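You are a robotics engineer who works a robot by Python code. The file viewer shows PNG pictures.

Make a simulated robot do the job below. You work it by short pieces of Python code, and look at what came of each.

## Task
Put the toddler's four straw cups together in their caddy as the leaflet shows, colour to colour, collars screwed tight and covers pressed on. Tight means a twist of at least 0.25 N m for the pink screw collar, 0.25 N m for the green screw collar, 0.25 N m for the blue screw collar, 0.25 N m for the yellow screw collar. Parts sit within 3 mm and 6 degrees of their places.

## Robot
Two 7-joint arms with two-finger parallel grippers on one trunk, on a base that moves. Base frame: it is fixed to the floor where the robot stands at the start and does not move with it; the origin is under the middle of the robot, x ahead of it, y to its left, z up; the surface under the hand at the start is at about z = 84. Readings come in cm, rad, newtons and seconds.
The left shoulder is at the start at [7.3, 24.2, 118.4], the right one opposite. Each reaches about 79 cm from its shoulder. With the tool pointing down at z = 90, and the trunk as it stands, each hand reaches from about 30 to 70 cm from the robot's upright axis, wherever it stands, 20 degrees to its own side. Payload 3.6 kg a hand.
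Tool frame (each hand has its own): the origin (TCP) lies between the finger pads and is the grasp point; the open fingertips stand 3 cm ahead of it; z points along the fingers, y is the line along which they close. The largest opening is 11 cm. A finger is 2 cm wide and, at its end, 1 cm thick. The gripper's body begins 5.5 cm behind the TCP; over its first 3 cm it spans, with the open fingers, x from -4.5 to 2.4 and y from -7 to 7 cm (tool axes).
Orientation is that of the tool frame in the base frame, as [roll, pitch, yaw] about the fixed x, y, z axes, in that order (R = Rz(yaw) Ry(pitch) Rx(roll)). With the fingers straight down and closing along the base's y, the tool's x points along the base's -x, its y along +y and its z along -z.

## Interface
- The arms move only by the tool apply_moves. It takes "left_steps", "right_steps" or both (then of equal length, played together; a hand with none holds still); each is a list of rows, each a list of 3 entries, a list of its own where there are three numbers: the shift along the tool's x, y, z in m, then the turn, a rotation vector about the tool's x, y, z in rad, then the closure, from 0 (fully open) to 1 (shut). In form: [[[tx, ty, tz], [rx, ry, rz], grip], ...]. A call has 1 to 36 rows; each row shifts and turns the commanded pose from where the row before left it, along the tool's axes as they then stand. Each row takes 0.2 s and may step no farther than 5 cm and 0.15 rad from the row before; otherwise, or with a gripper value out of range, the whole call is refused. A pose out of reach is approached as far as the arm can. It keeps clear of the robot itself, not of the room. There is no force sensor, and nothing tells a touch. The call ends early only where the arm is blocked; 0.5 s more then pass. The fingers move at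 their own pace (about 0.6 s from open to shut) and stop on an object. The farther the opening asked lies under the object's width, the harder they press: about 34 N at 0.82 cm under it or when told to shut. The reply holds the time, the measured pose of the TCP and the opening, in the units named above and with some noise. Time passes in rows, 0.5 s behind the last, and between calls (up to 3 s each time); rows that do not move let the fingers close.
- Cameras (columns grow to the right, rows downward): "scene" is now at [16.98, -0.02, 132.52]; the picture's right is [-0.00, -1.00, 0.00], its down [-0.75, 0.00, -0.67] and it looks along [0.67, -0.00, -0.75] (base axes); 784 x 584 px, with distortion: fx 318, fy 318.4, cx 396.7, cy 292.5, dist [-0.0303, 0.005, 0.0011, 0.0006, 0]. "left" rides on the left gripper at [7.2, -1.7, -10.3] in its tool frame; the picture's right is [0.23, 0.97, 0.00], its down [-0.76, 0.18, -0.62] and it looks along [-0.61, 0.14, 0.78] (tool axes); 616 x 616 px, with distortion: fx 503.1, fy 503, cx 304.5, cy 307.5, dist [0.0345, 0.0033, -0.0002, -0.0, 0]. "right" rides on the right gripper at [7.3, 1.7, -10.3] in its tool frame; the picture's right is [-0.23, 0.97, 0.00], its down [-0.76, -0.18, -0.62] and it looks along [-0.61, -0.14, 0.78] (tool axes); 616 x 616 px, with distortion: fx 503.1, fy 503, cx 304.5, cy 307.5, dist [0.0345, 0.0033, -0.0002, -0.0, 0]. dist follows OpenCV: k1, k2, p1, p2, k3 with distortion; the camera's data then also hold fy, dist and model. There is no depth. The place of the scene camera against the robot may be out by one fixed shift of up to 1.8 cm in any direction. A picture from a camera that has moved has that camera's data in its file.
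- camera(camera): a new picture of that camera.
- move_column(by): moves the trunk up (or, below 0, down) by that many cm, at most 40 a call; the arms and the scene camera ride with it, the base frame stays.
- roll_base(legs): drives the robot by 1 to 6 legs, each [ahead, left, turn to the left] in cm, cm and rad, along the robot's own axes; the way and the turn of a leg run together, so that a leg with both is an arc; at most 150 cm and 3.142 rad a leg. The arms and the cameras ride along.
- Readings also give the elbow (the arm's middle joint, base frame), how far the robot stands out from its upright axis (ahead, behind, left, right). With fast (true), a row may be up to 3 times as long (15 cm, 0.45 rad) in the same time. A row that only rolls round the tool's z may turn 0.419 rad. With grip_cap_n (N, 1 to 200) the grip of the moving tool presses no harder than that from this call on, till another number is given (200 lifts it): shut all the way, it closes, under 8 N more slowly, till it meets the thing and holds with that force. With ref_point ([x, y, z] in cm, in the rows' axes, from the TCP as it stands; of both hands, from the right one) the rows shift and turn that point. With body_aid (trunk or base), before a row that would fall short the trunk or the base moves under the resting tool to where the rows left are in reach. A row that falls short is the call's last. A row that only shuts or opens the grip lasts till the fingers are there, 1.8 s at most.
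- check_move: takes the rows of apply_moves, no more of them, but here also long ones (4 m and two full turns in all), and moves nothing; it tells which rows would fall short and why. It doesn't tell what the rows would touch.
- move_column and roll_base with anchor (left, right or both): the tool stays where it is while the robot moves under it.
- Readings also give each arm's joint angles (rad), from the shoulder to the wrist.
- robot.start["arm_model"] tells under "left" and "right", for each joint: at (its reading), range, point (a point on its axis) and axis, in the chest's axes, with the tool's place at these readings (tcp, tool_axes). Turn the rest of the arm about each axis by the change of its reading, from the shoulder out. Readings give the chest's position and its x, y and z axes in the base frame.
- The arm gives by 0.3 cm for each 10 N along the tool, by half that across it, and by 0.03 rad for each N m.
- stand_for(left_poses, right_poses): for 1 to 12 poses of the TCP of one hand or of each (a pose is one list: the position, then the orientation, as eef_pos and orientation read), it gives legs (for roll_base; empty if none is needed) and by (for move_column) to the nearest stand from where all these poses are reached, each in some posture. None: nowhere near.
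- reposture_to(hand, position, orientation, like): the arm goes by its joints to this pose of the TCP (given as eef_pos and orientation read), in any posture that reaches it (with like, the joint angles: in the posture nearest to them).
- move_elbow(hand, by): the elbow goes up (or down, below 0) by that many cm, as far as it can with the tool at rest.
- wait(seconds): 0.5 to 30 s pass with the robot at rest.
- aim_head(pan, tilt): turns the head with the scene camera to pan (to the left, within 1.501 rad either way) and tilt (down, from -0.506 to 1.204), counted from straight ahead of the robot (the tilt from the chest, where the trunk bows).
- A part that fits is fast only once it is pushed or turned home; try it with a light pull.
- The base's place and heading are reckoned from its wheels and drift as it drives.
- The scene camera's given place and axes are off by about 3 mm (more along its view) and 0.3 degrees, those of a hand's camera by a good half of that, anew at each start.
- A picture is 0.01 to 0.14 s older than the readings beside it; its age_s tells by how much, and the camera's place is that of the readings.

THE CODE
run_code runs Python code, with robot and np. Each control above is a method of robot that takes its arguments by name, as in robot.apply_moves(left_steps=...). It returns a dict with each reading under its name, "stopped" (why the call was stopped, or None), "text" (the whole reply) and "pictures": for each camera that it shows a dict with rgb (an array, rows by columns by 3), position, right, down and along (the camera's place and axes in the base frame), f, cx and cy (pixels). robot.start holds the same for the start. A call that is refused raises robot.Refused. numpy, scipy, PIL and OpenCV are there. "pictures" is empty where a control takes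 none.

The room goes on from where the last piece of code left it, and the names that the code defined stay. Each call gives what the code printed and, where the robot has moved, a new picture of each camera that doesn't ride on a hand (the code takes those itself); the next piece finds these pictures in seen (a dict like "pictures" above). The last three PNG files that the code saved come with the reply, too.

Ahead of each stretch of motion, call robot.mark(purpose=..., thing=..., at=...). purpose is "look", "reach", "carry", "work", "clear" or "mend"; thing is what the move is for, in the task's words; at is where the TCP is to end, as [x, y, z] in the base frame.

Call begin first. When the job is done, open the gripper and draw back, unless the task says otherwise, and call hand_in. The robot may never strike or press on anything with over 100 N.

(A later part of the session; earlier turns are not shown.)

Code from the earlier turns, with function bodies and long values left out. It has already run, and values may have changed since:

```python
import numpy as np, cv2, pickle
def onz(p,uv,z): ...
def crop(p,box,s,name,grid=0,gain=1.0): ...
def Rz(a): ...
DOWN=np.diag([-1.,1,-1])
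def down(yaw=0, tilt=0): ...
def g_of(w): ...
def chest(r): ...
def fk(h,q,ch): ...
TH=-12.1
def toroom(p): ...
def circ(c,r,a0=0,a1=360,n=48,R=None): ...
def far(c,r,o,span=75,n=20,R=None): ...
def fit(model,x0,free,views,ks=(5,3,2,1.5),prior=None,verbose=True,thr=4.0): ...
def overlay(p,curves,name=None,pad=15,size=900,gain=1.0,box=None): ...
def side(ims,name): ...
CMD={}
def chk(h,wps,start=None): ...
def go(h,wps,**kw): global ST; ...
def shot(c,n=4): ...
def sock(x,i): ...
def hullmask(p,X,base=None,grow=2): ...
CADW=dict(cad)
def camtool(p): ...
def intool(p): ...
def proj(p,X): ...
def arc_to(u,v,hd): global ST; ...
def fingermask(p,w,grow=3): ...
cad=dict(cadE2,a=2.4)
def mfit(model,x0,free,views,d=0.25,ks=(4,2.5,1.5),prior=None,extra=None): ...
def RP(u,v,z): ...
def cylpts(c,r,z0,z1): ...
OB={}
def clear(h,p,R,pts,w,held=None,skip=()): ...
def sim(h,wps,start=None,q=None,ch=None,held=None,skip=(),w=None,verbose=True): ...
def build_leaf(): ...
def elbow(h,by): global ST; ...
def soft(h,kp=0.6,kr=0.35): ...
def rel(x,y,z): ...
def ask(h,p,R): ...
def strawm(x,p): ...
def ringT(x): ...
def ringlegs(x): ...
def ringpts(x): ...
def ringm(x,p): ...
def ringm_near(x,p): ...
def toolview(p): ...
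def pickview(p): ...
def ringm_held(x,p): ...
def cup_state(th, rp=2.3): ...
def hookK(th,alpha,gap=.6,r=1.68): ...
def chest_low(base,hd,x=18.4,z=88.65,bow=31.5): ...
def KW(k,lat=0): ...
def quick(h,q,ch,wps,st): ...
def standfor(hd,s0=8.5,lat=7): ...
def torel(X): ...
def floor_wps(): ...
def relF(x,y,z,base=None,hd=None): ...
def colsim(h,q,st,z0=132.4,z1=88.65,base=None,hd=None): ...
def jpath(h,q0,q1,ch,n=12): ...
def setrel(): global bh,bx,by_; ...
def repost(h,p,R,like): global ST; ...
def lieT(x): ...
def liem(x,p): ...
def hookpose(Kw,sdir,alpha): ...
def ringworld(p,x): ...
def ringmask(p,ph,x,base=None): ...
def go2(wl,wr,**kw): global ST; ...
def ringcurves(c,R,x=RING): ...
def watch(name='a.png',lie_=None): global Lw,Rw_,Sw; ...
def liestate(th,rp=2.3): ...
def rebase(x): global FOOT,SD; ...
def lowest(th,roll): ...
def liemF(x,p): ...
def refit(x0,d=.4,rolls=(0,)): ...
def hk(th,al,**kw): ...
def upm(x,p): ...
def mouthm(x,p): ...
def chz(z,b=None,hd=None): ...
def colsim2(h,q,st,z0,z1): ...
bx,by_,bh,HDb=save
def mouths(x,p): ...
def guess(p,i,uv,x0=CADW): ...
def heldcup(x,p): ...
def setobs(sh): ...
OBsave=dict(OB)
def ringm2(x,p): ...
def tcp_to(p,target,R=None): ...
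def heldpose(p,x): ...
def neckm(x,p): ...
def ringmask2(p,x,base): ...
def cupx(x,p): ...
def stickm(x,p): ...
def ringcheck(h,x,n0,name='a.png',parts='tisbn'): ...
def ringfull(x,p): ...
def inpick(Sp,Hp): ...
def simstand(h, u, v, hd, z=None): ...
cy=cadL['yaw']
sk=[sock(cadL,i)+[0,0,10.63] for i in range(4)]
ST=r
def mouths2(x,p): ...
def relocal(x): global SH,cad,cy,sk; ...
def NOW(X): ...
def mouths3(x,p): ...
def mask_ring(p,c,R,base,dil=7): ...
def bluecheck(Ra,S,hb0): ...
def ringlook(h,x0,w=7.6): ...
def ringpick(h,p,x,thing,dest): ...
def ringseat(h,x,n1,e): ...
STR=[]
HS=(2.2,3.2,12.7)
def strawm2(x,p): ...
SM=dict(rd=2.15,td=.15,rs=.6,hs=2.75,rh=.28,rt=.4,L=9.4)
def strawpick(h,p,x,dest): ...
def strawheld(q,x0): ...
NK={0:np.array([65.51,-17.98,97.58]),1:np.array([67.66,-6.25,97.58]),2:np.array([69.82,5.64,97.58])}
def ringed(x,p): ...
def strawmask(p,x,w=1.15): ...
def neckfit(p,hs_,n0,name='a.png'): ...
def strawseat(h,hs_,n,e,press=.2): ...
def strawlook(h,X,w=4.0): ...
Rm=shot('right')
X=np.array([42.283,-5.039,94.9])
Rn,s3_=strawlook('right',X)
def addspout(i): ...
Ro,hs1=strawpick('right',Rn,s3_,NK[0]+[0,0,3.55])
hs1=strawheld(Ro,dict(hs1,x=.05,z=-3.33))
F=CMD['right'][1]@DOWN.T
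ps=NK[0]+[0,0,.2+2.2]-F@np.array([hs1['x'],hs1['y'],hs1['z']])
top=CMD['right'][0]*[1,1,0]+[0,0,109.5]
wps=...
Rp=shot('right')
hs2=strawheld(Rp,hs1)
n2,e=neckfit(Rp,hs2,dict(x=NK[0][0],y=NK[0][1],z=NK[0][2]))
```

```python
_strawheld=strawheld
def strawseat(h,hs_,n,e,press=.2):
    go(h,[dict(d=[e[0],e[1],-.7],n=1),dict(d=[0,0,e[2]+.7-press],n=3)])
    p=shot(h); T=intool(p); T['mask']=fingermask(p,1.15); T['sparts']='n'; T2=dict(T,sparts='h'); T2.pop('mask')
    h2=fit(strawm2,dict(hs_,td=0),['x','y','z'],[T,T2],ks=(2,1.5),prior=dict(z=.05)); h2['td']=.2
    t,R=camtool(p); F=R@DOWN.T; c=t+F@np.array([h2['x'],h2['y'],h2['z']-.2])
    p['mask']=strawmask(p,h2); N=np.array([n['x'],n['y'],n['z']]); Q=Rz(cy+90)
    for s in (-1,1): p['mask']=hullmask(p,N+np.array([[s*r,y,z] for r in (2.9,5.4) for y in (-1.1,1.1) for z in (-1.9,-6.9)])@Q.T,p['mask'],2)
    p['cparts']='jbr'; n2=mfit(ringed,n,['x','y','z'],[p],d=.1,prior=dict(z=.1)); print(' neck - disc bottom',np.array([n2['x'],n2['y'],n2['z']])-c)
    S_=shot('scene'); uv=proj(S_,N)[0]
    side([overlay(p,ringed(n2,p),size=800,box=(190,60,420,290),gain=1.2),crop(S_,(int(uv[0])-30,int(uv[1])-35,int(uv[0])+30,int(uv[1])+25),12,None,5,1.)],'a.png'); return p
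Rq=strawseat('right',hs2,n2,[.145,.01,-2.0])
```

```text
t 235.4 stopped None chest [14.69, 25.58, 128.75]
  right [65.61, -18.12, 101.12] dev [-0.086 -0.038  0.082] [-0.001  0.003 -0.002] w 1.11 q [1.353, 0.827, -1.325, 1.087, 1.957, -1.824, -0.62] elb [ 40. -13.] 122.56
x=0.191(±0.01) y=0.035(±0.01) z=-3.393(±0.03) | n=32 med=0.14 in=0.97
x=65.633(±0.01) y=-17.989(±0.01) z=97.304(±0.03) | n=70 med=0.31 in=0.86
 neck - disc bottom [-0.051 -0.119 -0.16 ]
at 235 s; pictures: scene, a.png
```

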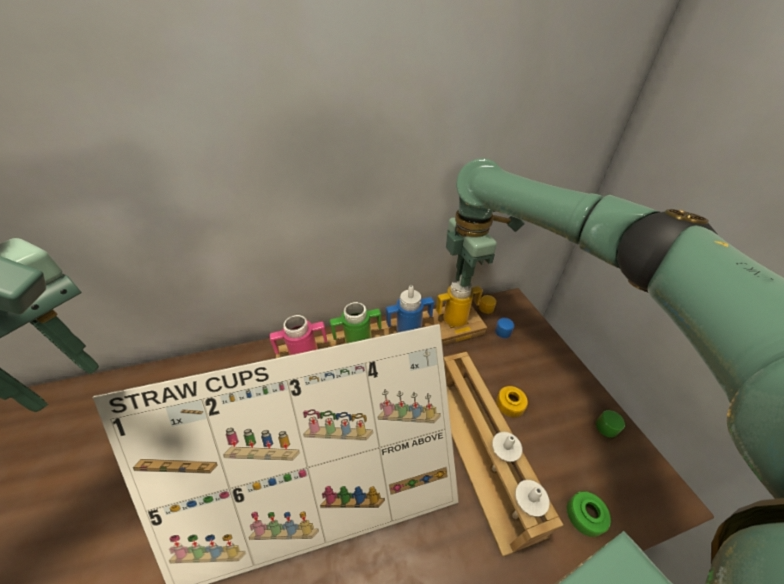

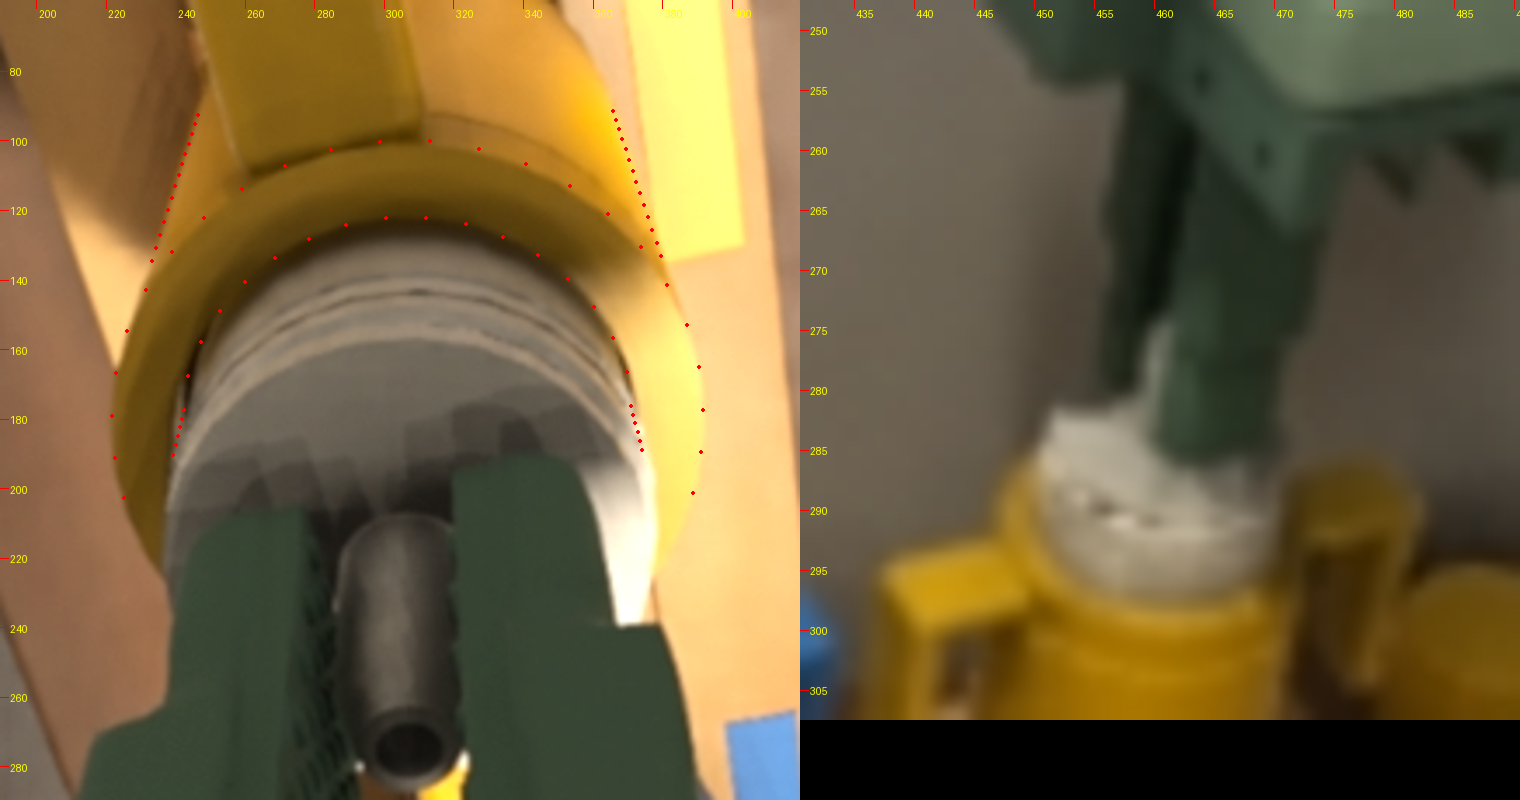

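```python
go('right',[dict(d=[0,-.04,-.25],n=1)])
Rr_=shot('right'); S=shot('scene')
side([crop(Rr_,(190,60,420,290),3.5,None,20,1.2),crop(S,(430,250,490,310),12,None,5,1.)],'a.png')
```

```text
t 235.9 stopped None chest [14.71, 25.65, 128.81]
  right [65.6, -18.13, 101.12] dev [-0.096 -0.008  0.332] [-0.003 -0.001 -0.001] w 1.11 q [1.349, 0.826, -1.323, 1.082, 1.953, -1.819, -0.625] elb [ 41. -13.] 122.79
at 236 s; pictures: scene, a.png
```

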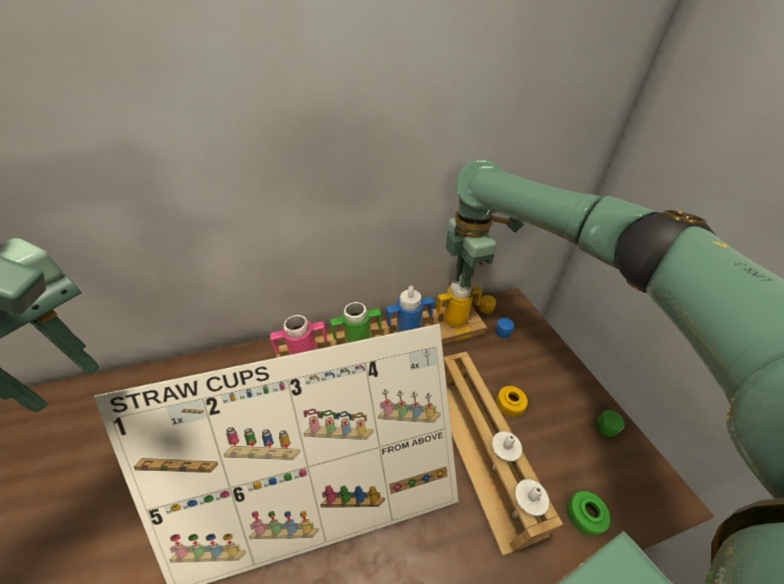

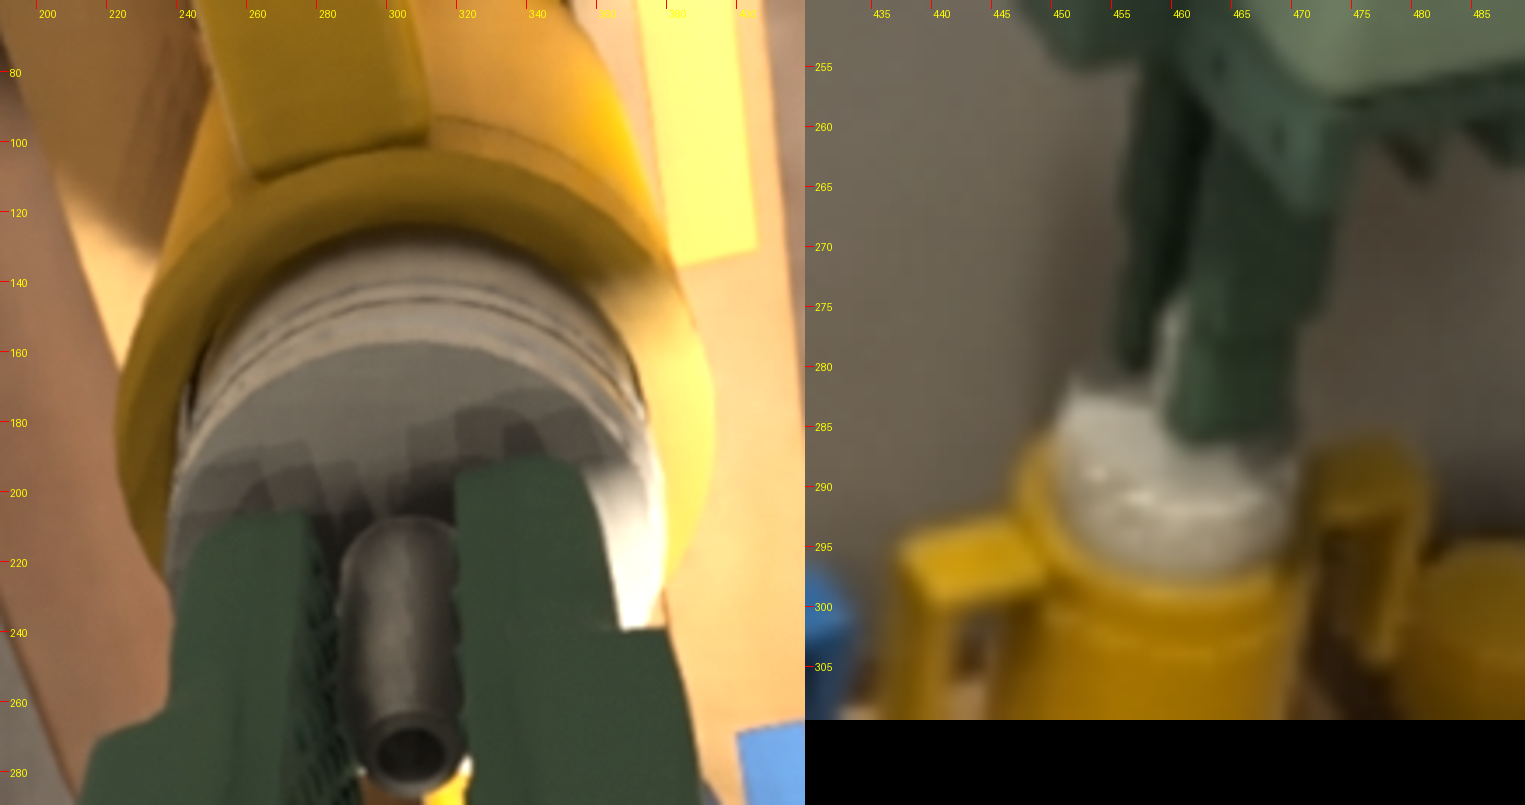

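```python
OB.pop('straw3',None); OBsave.pop('straw3',None); addspout(0); setrel(); HDb=np.degrees(bh)
wr=[dict(g=g_of(3.0),g0=g_of(3.0),d=[0,0,.3],n=2),dict(d=[0,0,4.0],n=2),dict(p=rel(27,-42,106),R=down(HDb+70),g=g_of(7.6))]
qR,stR=sim('right',wr,skip=('spout0','cup0')); print(torel(fk('right',qR,chest(ST))[2][3]))
NK[3]=sk[3]+[-.15,0,.15]
gcol=NOW([24.1,-12.7,86.9]); pcol=NOW([61.5,10.8,86.9])
for stand in ((5,22,-22),(5,21,-28)):
    kw=simstand('left',*stand); print(stand,toroom(kw['start'][0]))
    Ry0=down(TH+10)
    wl=[dict(p=STR[1]+[0,0,14],R=Ry0),dict(p=STR[1]+[0,0,3.35],skip=('straw2','rack')),dict(d=[0,0,11.5],held=HS),dict(p=RP(52,3,114.5),skip=('straw2',)),dict(p=RP(58,6,115)),dict(p=NK[3]+[-4,-4,17]),dict(p=NK[3]+[0,0,14.7]),dict(p=NK[3]+[0,0,3.5],held=None,skip=('straw2','cup3')),dict(d=[0,0,4]),
        dict(p=RP(50,22,117)),dict(p=STR[0]+[0,0,12]),dict(p=STR[0]+[0,0,3.35],skip=('straw2','straw1','rack')),dict(d=[0,0,11.5],held=HS),dict(p=RP(52,3,114.5)),dict(p=NK[2]+[0,0,14.7]),dict(p=NK[2]+[0,0,3.5],held=None,skip=('straw2','straw1','cup2'))]
    sim('left',wl,**kw)
    kr=simstand('right',*stand); 
    for s_ in np.linspace(0,1,5):
        b=(6.3+(stand[0]-6.3)*s_,27.85+(stand[1]-27.85)*s_,9.1+(stand[2]-9.1)*s_); ch_=simstand('right',*b)['ch']
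        p,R,pts,_=fk('right',qR,ch_); c=clear('right',p,R,pts,7.6); n=min(c,key=lambda k:c[k][0]); print('   R',np.round(toroom(p)),n,round(c[n][0],1),end=';')
    print()
```

```text
[68.  -3.9] 101.1 err 0.0 lim 0.91 q6min 1.82 q [ 1.35  0.82 -1.32  1.07  1.95 -1.82 -0.63] elb [ 40. -12.] 123 backwall:=4.4
[68.  -3.9] 105.1 err 0.0 lim 0.84 q6min 1.85 q [ 1.42  0.84 -1.32  1.11  2.03 -1.92 -0.57] elb [ 40. -13.] 124 backwall:=4.4
[39.6 -9.4] 106.0 err 0.0 lim 0.17 q6min 1.67 q [ 1.29  1.77 -1.41  2.35  2.   -1.67 -0.12] elb [ 17. -27.] 130 backwall:=5.8
[  1.917 -55.451 130.297]
(5, 22, -22) [51.135 21.85 ]
[35.   3.8] 108.9 err 0.0 lim 0.36 q6min 1.28 q [ 2.07 -0.04 -2.    1.78  2.3  -1.28  2.54] elb [44. 28.] 140 leaf:fing=1.9
[35.   3.8] 98.2 err 0.0 lim 0.29 q6min 1.12 q [ 1.85 -0.11 -2.15  1.71  2.03 -1.12  2.56] elb [44. 26.] 134 straw1:fing=3.5 leaf:body=5.1
[35.   3.8] 109.8 err 0.0 lim 0.30 q6min 1.13 q [ 2.09 -0.03 -1.99  1.78  2.32 -1.29  2.53] elb [43. 29.] 141 straw1:held=2.4 leaf:held=5.4
[52.  3.] 114.5 err 0.0 lim 0.34 q6min 1.31 q [ 1.99  0.06 -1.97  1.24  2.52 -1.62  2.09] elb [46. 31.] 138 rack:held=3.2 straw1:held=3.8 leaf:fing=4.7
[58.  6.] 115.0 err 0.0 lim 0.33 q6min 1.63 q [ 1.95  0.12 -1.97  1.09  2.53 -1.7   1.95] elb [47. 32.] 137 cup1:held=4.8
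[63.7 27.4] 114.6 err 0.0 lim 0.34 q6min 1.66 q [ 2.03  0.71 -2.02  1.48  2.4  -1.7   1.75] elb [47. 51.] 137 cup2:held=4.5 cup3:held=4.5 cup1:held=4.7
[66.8 32.1] 112.3 err 0.0 lim 0.47 q6min 1.69 q [ 1.97  0.79 -2.02  1.39  2.35 -1.69  1.6 ] elb [47. 53.] 135 cup3:held=2.2 cup2:held=4.0
[66.8 32.1] 101.1 err 0.0 lim 0.54 q6min 1.44 q [ 1.74  0.77 -2.02  1.35  2.14 -1.44  1.51] elb [48. 52.] 130 
[66.8 32.1] 105.1 err 0.0 lim 0.54 q6min 1.47 q [ 1.82  0.78 -2.02  1.39  2.21 -1.53  1.54] elb [48. 53.] 132 
[50. 22.] 117.0 err 0.0 lim 0.44 q6min 1.53 q [ 2.2   0.67 -2.02  1.95  2.42 -1.61  2.17] elb [46. 50.] 141 leaf:fing=2.8
[28.1  4.1] 106.9 err 0.0 lim 0.23 q6min 1.23 q [ 2.04 -0.14 -1.96  1.89  2.19 -1.23  2.78] elb [42. 25.] 140 leaf:fing=1.5
[28.1  4.1] 98.2 err 0.0 lim 0.19 q6min 1.12 q [ 1.86 -0.22 -2.11  1.82  1.96 -1.12  2.81] elb [42. 23.] 134 
[28.1  4.1] 109.8 err 0.0 lim 0.20 q6min 1.13 q [ 2.1  -0.12 -1.91  1.9   2.28 -1.28  2.76] elb [42. 26.] 141 
[52.  3.] 114.5 err 0.0 lim 0.28 q6min 1.30 q [ 1.96  0.07 -1.91  1.24  2.48 -1.67  2.13] elb [46. 31.] 137 leaf:fing=4.9
[67.1 20.2] 112.3 err 0.0 lim 0.39 q6min 1.67 q [ 1.86  0.46 -1.91  1.13  2.39 -1.74  1.7 ] elb [49. 43.] 134 cup2:held=2.2 cup1:held=3.2 spout1:held=5.5
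[67.1 20.2] 101.1 err 0.0 lim 0.50 q6min 1.51 q [ 1.66  0.44 -1.93  1.08  2.19 -1.51  1.6 ] elb [50. 42.] 128 
   R [40. -9.] rightwall 10.3;   R [ 34. -15.] rightwall 7.9;   R [ 28. -20.] rightwall 6.5;   R [ 21. -24.] rightwall 6.1;   R [ 14. -27.] rightwall 6.8;
(5, 21, -28) [50.867 16.028]
[35.   3.8] 108.9 err 0.0 lim 0.38 q6min 1.23 q [ 2.1   0.09 -2.04  1.92  2.25 -1.23  2.62] elb [46. 27.] 141 leaf:fing=2.3
[35.   3.8] 98.2 err 0.0 lim 0.32 q6min 1.08 q [ 1.88  0.01 -2.19  1.85  1.96 -1.08  2.68] elb [47. 24.] 134 straw1:fing=3.5 leaf:body=5.1
[35.   3.8] 109.8 err 0.0 lim 0.33 q6min 1.10 q [ 2.12  0.1  -2.03  1.92  2.28 -1.25  2.62] elb [46. 27.] 142 straw1:held=2.4 leaf:held=5.4
[52.  3.] 114.5 err 0.0 lim 0.38 q6min 1.27 q [ 2.05  0.24 -2.02  1.44  2.48 -1.56  2.16] elb [48. 31.] 140 rack:held=3.2 straw1:held=3.8 leaf:fing=4.7
[58.  6.] 115.0 err 0.0 lim 0.37 q6min 1.57 q [ 2.02  0.32 -2.02  1.31  2.5  -1.63  2.01] elb [49. 33.] 139 cup1:held=4.8
[63.7 27.4] 114.6 err 0.0 lim 0.38 q6min 1.62 q [ 2.12  0.91 -2.1   1.62  2.37 -1.71  1.79] elb [48. 52.] 137 cup2:held=4.5 cup3:held=4.5 cup1:held=4.7
[66.8 32.1] 112.3 err 0.0 lim 0.47 q6min 1.70 q [ 2.06  0.99 -2.1   1.53  2.32 -1.7   1.64] elb [48. 54.] 135 cup3:held=2.2 cup2:held=4.0
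[66.8 32.1] 101.1 err 0.0 lim 0.46 q6min 1.40 q [ 1.81  0.97 -2.11  1.5   2.1  -1.4   1.53] elb [49. 52.] 131 
[66.8 32.1] 105.1 err 0.0 lim 0.46 q6min 1.44 q [ 1.9   0.99 -2.1   1.53  2.17 -1.51  1.57] elb [49. 53.] 132 
[50. 22.] 117.0 err 0.0 lim 0.44 q6min 1.52 q [ 2.28  0.84 -2.09  2.08  2.41 -1.63  2.23] elb [47. 50.] 141 leaf:fing=2.8
[28.1  4.1] 106.9 err 0.0 lim 0.11 q6min 1.21 q [ 2.06 -0.03 -1.98  2.02  2.14 -1.21  2.89] elb [44. 23.] 140 leaf:fing=1.5
[28.1  4.1] 98.2 err 0.0 lim 0.06 q6min 1.11 q [ 1.87 -0.1  -2.14  1.95  1.88 -1.11  2.94] elb [44. 21.] 134 
[28.1  4.1] 109.8 err 0.0 lim 0.07 q6min 1.12 q [ 2.11 -0.01 -1.93  2.02  2.23 -1.25  2.86] elb [44. 24.] 142 
[52.  3.] 114.5 err 0.0 lim 0.18 q6min 1.27 q [ 2.    0.26 -1.95  1.44  2.45 -1.62  2.21] elb [49. 31.] 139 leaf:fing=4.9
[67.1 20.2] 112.3 err 0.0 lim 0.43 q6min 1.62 q [ 1.92  0.68 -1.96  1.32  2.36 -1.71  1.76] elb [51. 44.] 135 cup2:held=2.2 cup1:held=3.2 spout1:held=5.5
[67.1 20.2] 101.1 err 0.0 lim 0.53 q6min 1.47 q [ 1.7   0.66 -1.97  1.28  2.15 -1.47  1.67] elb [51. 43.] 129 
   R [40. -9.] rightwall 10.3;   R [ 33. -16.] rightwall 7.6;   R [ 25. -21.] rightwall 6.3;   R [ 17. -26.] rightwall 6.5;   R [  9. -29.] rightwall 7.7;
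at 236 s; pictures: none, as the robot has not moved
```

```python
robot.mark(purpose="clear",thing="straw",at=[float(v) for v in rel(27,-42,106)])
go('right',wr[:2]); Rs=shot('right'); go('right',wr[2:])
robot.mark(purpose="reach",thing="straw",at=[float(v) for v in STR[1]+[0,0,3.35]])
arc_to(5,22,-22); setrel(); HDb=np.degrees(bh)
r=robot.aim_head(pan=0.2,tilt=0.72); ST=r
S=shot('scene'); Lo=shot('left'); side([crop(Rs,(170,40,440,300),2.6,None,20,1.1),crop(Lo,(0,0,616,450),1.5,None,40,1.1)],'a.png')
```

```text
t 237.3 stopped None chest [14.85, 25.6, 128.7]
  right [65.6, -18.19, 105.06] dev [-0.096 -0.068 -0.028] [-0.001 -0.001 -0.001] w 3.0 q [1.421, 0.848, -1.318, 1.124, 2.025, -1.927, -0.553] elb [ 41. -13.] 124.02
t 240.0 stopped None chest [14.72, 25.49, 128.89]
  right [36.73, -17.76, 105.94] dev [-0.027 -0.299 -0.06 ] [0.002 0.003 0.005] w 7.57 q [1.258, 1.778, -1.386, 2.346, 1.993, -1.655, -0.145] elb [ 17. -26.] 130.96
[[-0.6651494693502734, -6.029710296890247, -0.5421572749300664]]
None [9.64, 20.27, -0.59] room [ 5.177 21.84 ] -21.70450991271857
t 242.5 stopped None chest [11.82, 18.9, 128.91]
  left [54.81, 11.05, 119.0] dev [0. 0. 0.] [0. 0. 0.] w 3.49 q [2.283, 0.641, -2.087, 1.895, 2.494, -1.592, 2.201] elb [45. 50.] 143.49
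  right [8.4, -29.45, 105.88] dev [0. 0. 0.] [0. 0. 0.] w 7.57 q [1.258, 1.778, -1.388, 2.346, 1.99, -1.653, -0.145] elb [-14. -30.] 130.59
at 244 s; pictures: scene, a.png
```

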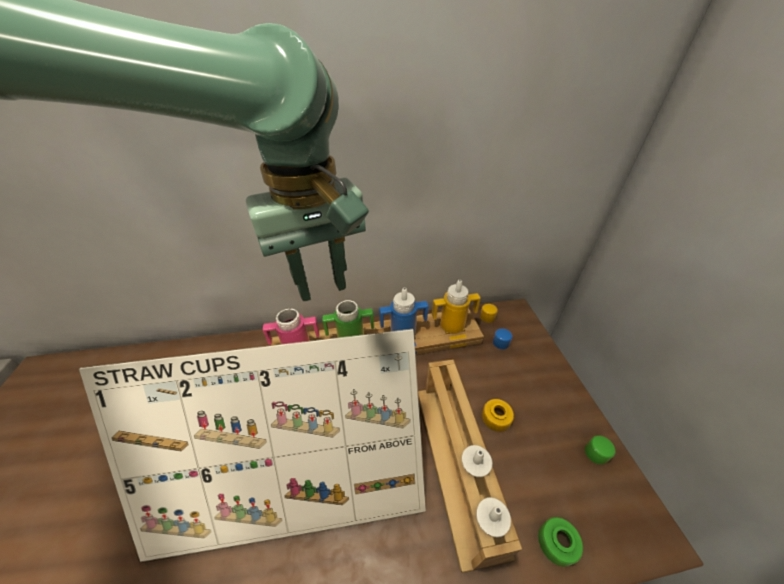

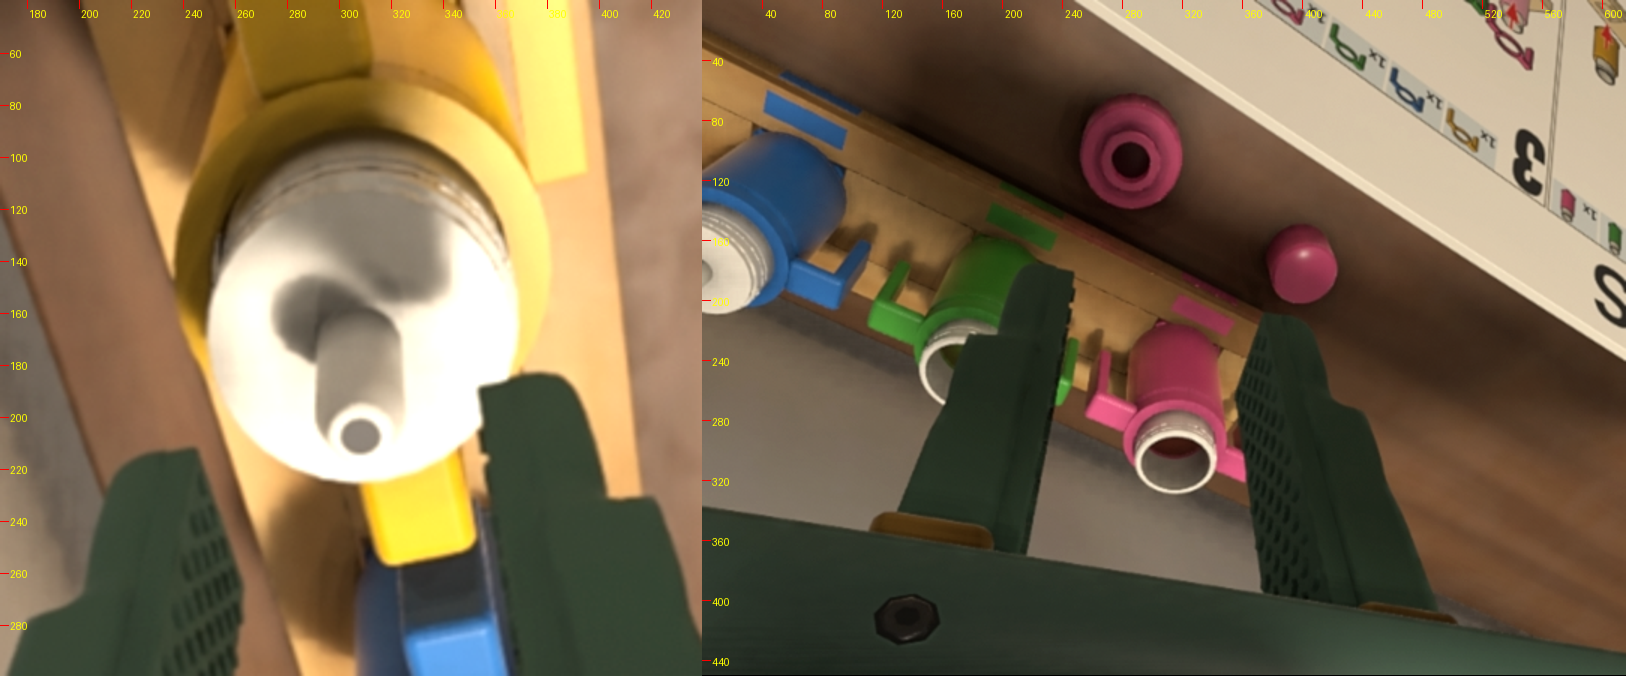

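```python
Lo['mask']=fingermask(Lo,3.5); Lo['sticks']=[1,2,3]
def cadfit(x,p): return stickm(x,p)+[circ(sock(x,3)+[0,0,10.63],1.88,n=30),far(sock(x,3)+[0,0,10.63],2.13,p['position'],100,20)]
cL=mfit(cadfit,guess(Lo,3,(315,307),cad),['x','y','z','yaw'],[Lo],d=.2,ks=(5,3,1.5))
S['cups']=[2,3]; S['ringed']=[2,3]; cS=fit(mouths3,cL,['x','y'],[S],ks=(2,1.5,1.2))
relocal(cL)
for k,uv in enumerate(((493,517),(476,461))):
    X=onz(S,uv,94.9); x=fit(lambda x,p:[circ([x['x'],x['y'],x['z']],2.15,n=40)],dict(x=X[0],y=X[1],z=94.85),['x','y'],[S],ks=(3,2,1.2)); STR[k]=np.array([x['x'],x['y'],94.9]); print(toroom(STR[k]))
Ry0=down(TH-8)
wps=[dict(p=RP(43,5,118),R=down(TH),g=g_of(4)),dict(p=STR[1]+[0,0,15],R=Ry0),dict(p=STR[1]+[0,0,8.2])]
sim('left',wps+[dict(p=STR[1]+[0,0,3.35],skip=('straw2','rack'))]); chk('left',wps+[dict(p=STR[1]+[0,0,3.35]),dict(d=[0,0,11.5])]);
```

```text
x=68.629(±0.01) y=-0.618(±0.01) z=86.883(±0.02) yaw=-10.430(±0.03) | n=194 med=0.17 in=0.99
x=68.800(±0.03) y=-0.491(±0.03) | n=60 med=0.12 in=1.00
shift [-1.19 -0.51  0.  ] turn -0.6
x=28.241(±0.01) y=-1.930(±0.02) | n=40 med=0.09 in=1.00
[28.018  4.032]
x=34.977(±0.02) y=-3.736(±0.02) | n=40 med=0.08 in=1.00
[34.983  3.678]
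[43.  5.] 118.0 err 0.0 lim 0.32 q6min 1.53 q [ 2.16  0.11 -1.92  1.61  2.54 -1.55  2.16] elb [44. 33.] 143 leaf:fing=4.7
[35.   3.7] 109.9 err 0.0 lim 0.35 q6min 1.34 q [ 2.05 -0.02 -1.95  1.78  2.3  -1.34  2.26] elb [44. 29.] 140 
[35.   3.7] 103.1 err 0.0 lim 0.34 q6min 1.24 q [ 1.91 -0.07 -2.04  1.75  2.12 -1.24  2.27] elb [45. 27.] 136 straw2:fing=2.7 leaf:body=5.5 rack:fing=5.9
[35.   3.7] 98.2 err 0.0 lim 0.30 q6min 1.17 q [ 1.81 -0.1  -2.11  1.7   2.01 -1.17  2.28] elb [45. 26.] 133 leaf:body=3.2 straw1:fing=3.9
15 rows: every row is in reach
at 244 s; pictures: scene
```

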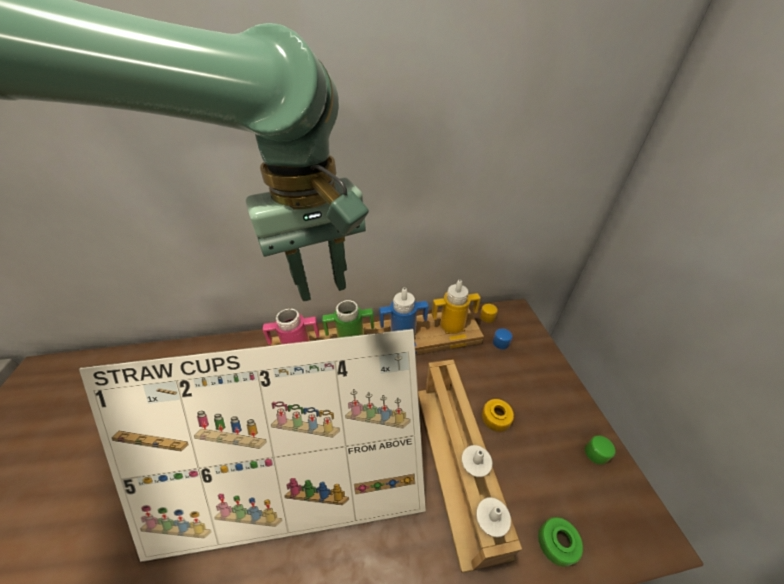

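```python
Ry0=down(TH)
go('left',[dict(p=RP(43,5,118),R=Ry0,g=g_of(4)),dict(p=STR[1]+[0,0,15]),dict(p=STR[1]+[0,0,8.2])]); soft('left')
Lp,s2_=strawlook('left',STR[1])
```

```text
t 246.3 stopped None chest [11.77, 18.87, 128.91]
  left [34.88, -3.65, 103.26] dev [-0.097  0.086  0.16 ] [ 0.003 -0.001 -0.003] w 4.0 q [1.953, -0.084, -2.077, 1.754, 2.149, -1.187, 2.386] elb [44. 27.] 136.91
x=34.893(±0.01) y=-3.820(±0.01) z=94.771(±0.04) | n=82 med=0.28 in=1.00
in tool [ 0.063 -0.152  8.273]
at 246 s; pictures: scene, b.png
```

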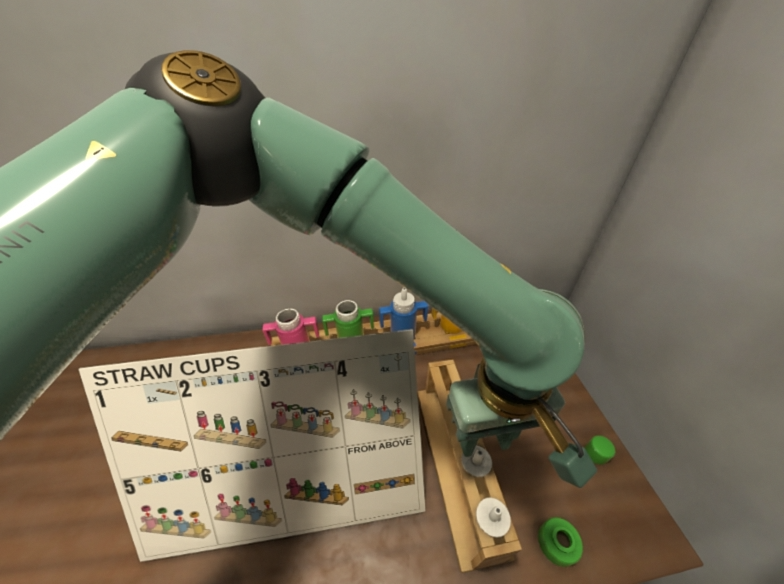

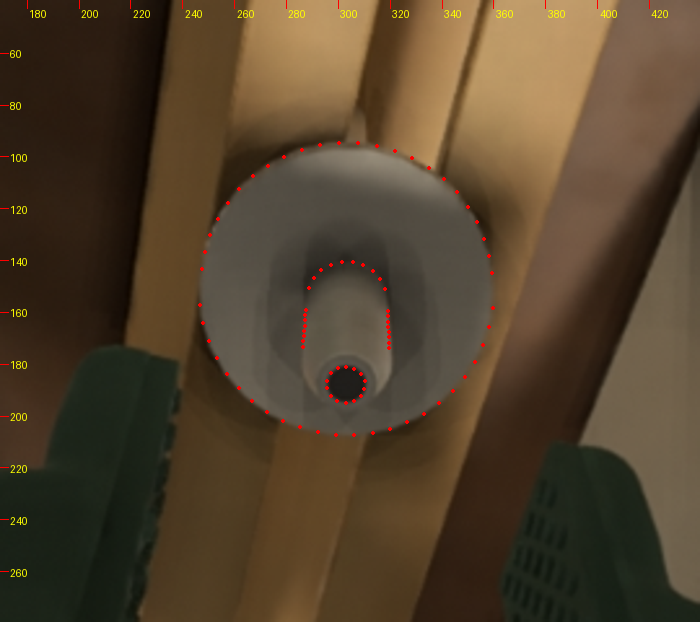

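```python
NK={i:sk[i].copy() for i in range(4)}
Lq,hs1=strawpick('left',Lp,s2_,NK[3]+[0,0,3.55]); hs1=strawheld(Lq,dict(hs1,x=.05,z=-3.3))
def strawway(h,hs_,i):
    Rp_=down(cy); F=Rp_@DOWN.T; ps=NK[i]+[0,0,.2+2.2]-F@np.array([hs_['x'],hs_['y'],hs_['z']]); top=CMD[h][0]*[1,1,0]+[0,0,109.5]
    return [dict(p=top,v=3.5),dict(p=RP(50,2.5,114.5),R=Rp_),dict(p=RP(59,7,114.5)),dict(p=ps*[1,1,0]+[-2,-3,113]),dict(p=ps*[1,1,0]+[0,0,112.2],n=1),dict(p=ps*[1,1,0]+[0,0,111.5],n=1),dict(p=ps,v=3)]
wps=strawway('left',hs1,3); sim('left',wps[:-1],held=HS,skip=('straw2',)); chk('left',wps);
```

```text
t 247.4 stopped None chest [11.78, 18.88, 128.91]
  left [34.82, -3.75, 98.1] dev [-0.039 -0.059 -0.173] [ 0.004  0.004 -0.   ] w 2.8 q [1.847, -0.124, -2.149, 1.702, 2.035, -1.122, 2.393] elb [44. 26.] 133.17
t 249.2 stopped None chest [11.77, 18.88, 128.91]
  left [34.83, -3.71, 98.14] dev [-0.029 -0.019 -0.133] [ 0.004  0.    -0.008] w 1.07 q [1.848, -0.127, -2.149, 1.698, 2.037, -1.126, 2.388] elb [44. 25.] 133.56
t 250.1 stopped None chest [11.79, 18.86, 128.91]
  left [34.91, -3.7, 100.12] dev [ 0.051 -0.009 -0.153] [ 0.004  0.    -0.007] w 1.07 q [1.892, -0.112, -2.122, 1.73, 2.077, -1.147, 2.393] elb [44. 26.] 134.76
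x=-0.051(±0.04) y=-0.132(±0.01) z=-3.329(±0.11) | n=23 med=0.24 in=0.91
x=-0.065(±0.02) y=-0.123(±0.01) z=-3.298(±0.03) | n=38 med=0.25 in=1.00
[34.9  3.7] 109.5 err 0.0 lim 0.30 q6min 1.16 q [ 2.08 -0.04 -1.99  1.78  2.31 -1.29  2.37] elb [43. 28.] 141 rack:held=-1.8 straw1:held=2.4 leaf:held=5.0
[50.   2.5] 114.5 err 0.0 lim 0.35 q6min 1.31 q [ 2.01  0.04 -1.97  1.29  2.51 -1.59  2.  ] elb [45. 31.] 139 rack:held=3.1 straw1:held=3.8 leaf:held=5.2
[59.  7.] 114.5 err 0.0 lim 0.35 q6min 1.60 q [ 1.94  0.14 -1.97  1.09  2.52 -1.69  1.77] elb [47. 33.] 137 cup1:held=4.3 spout1:held=5.6
[65.4 28.5] 113.0 err 0.0 lim 0.36 q6min 1.65 q [ 1.98  0.72 -2.02  1.42  2.37 -1.68  1.53] elb [48. 51.] 136 cup3:held=2.9 cup2:held=3.0 cup1:held=3.8
[66.8 31.9] 112.2 err 0.0 lim 0.50 q6min 1.68 q [ 1.97  0.78 -2.02  1.4   2.35 -1.68  1.46] elb [47. 53.] 135 cup3:held=2.1 cup2:held=4.9
[66.8 31.9] 111.5 err 0.0 lim 0.53 q6min 1.67 q [ 1.95  0.78 -2.02  1.4   2.33 -1.67  1.45] elb [47. 53.] 135 cup3:held=1.4
21 rows: every row is in reach
at 250 s; pictures: scene, a.png
```

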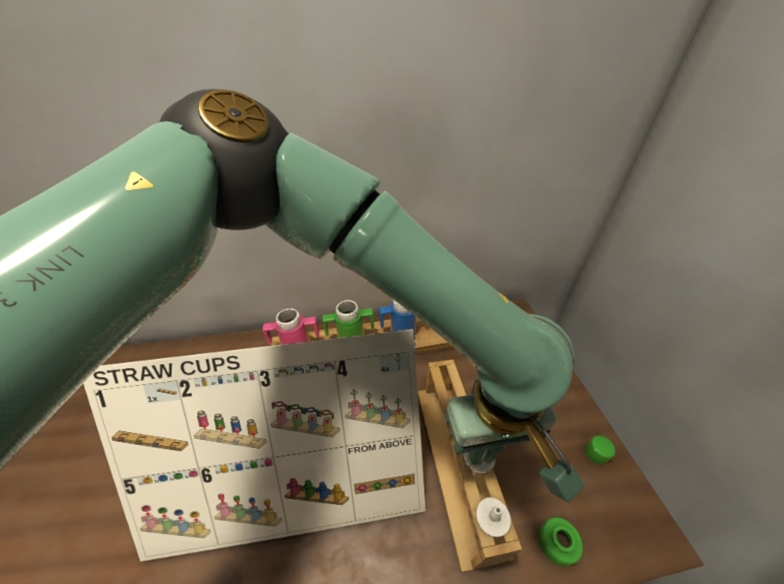

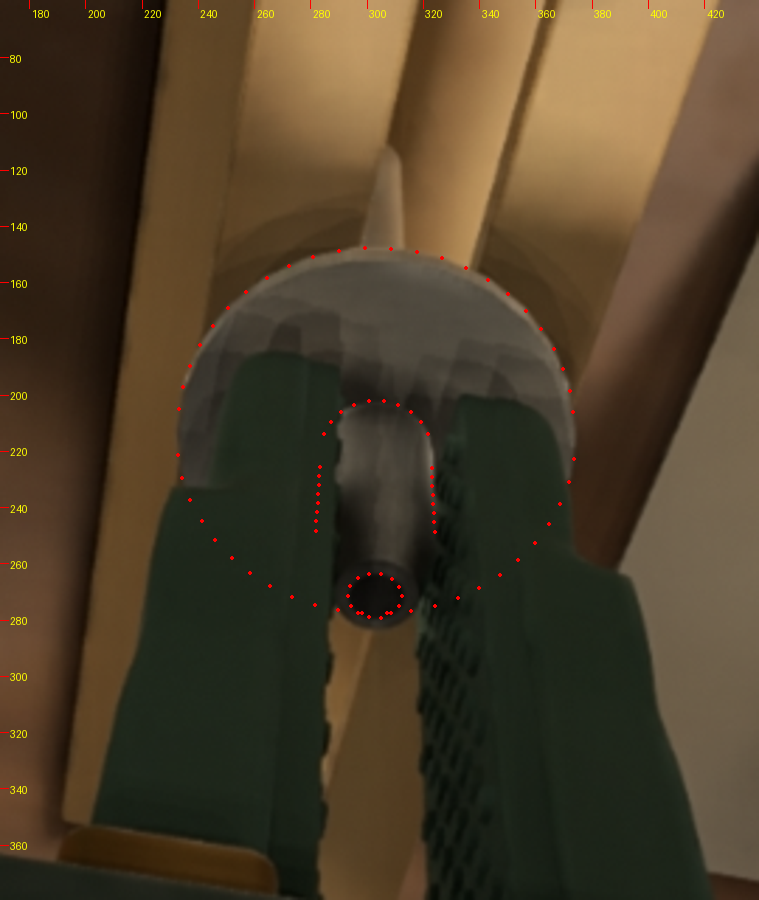

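```python
go('left',wps); Lr=shot('left'); hs2=strawheld(Lr,hs1)
n2,e=neckfit(Lr,hs2,dict(x=NK[3][0],y=NK[3][1],z=NK[3][2]))
Lr['sticks']=[3]; ck=fit(stickm,cad,['x','y','z'],[Lr],ks=(6,3,1.5)); print(sock(ck,3)+[0,0,10.63])
```

```text
t 254.7 stopped None chest [11.74, 18.94, 128.86]
  left [71.82, 17.02, 103.27] dev [-0.154 -0.174  0.059] [-0.001  0.    -0.007] w 1.06 q [1.768, 0.77, -1.995, 1.375, 2.169, -1.501, 1.395] elb [48. 52.] 130.61
x=-0.062(±0.01) y=-0.120(±0.00) z=-3.300(±0.02) | n=38 med=0.10 in=1.00
x=71.899(±0.01) y=17.250(±0.01) | n=49 med=0.31 in=0.73
x=71.842(±0.01) y=17.228(±0.01) z=97.675(±0.05) | n=46 med=0.25 in=0.93
x=71.842(±0.01) y=17.248(±0.01) | n=27 med=0.53 in=0.63
 neck - disc bottom [-0.019  0.207 -2.202]
 neck - disc bottom [-0.075  0.185 -2.041]
 neck - disc bottom [-0.076  0.205 -2.041]
x=68.668(±0.02) y=-0.422(±0.01) z=86.685(±0.11) | n=27 med=0.08 in=1.00
[71.926 17.28  97.315]
at 255 s; pictures: scene, a.png
```

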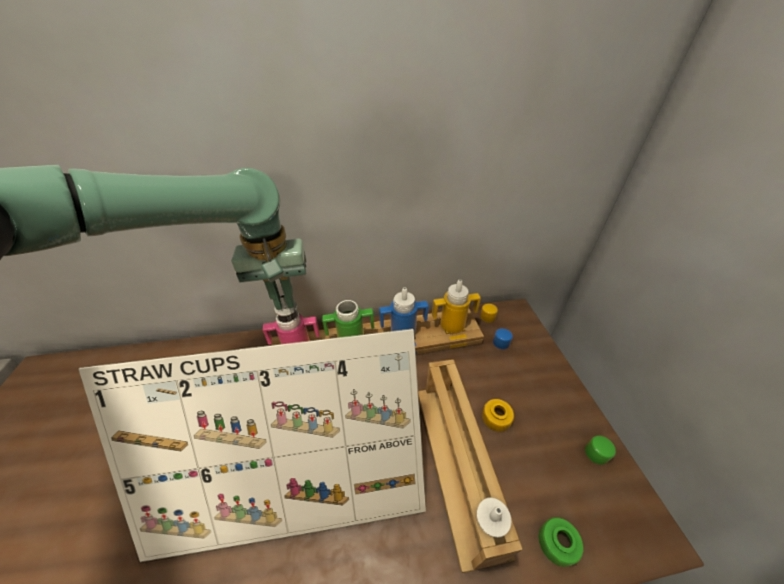

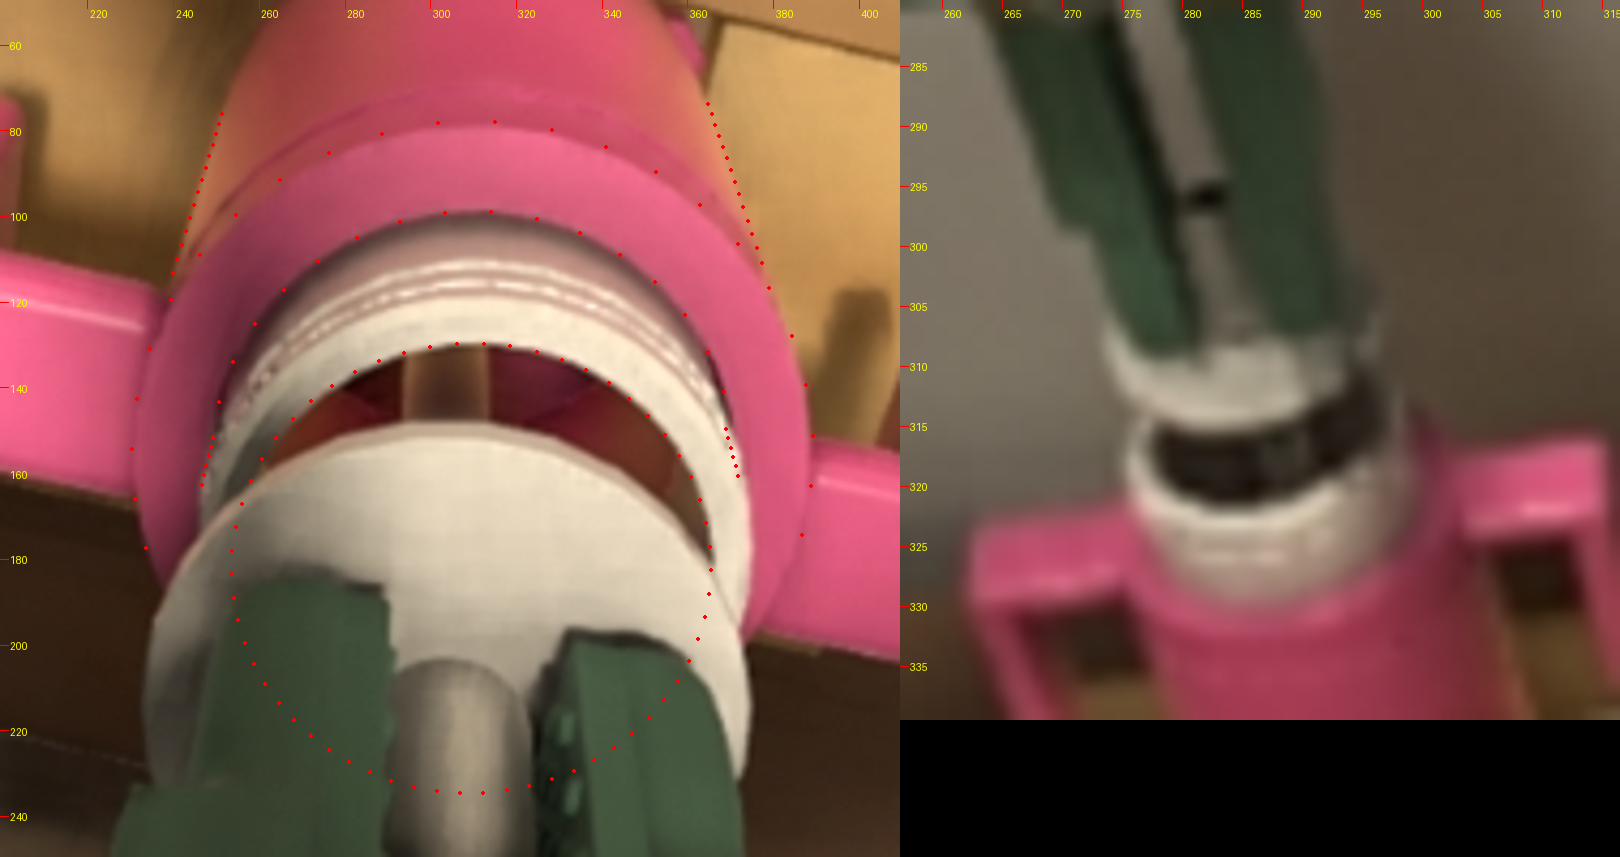

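```python
Ls=strawseat('left',hs2,n2,[-.03,.2,-2.2],press=.25)
```

```text
t 255.9 stopped None chest [11.74, 18.79, 128.87]
  left [71.9, 17.22, 101.0] dev [-0.044 -0.174  0.239] [-0.001 -0.001 -0.007] w 1.06 q [1.719, 0.766, -1.99, 1.358, 2.128, -1.454, 1.372] elb [48. 52.] 129.48
x=0.006(±0.02) y=-0.104(±0.01) z=-3.403(±0.03) | n=33 med=0.21 in=0.94
x=71.853(±0.01) y=17.193(±0.01) z=97.578(±0.05) | n=51 med=0.25 in=0.82
 neck - disc bottom [-0.139 -0.042  0.088]
at 256 s; pictures: scene, a.png
```

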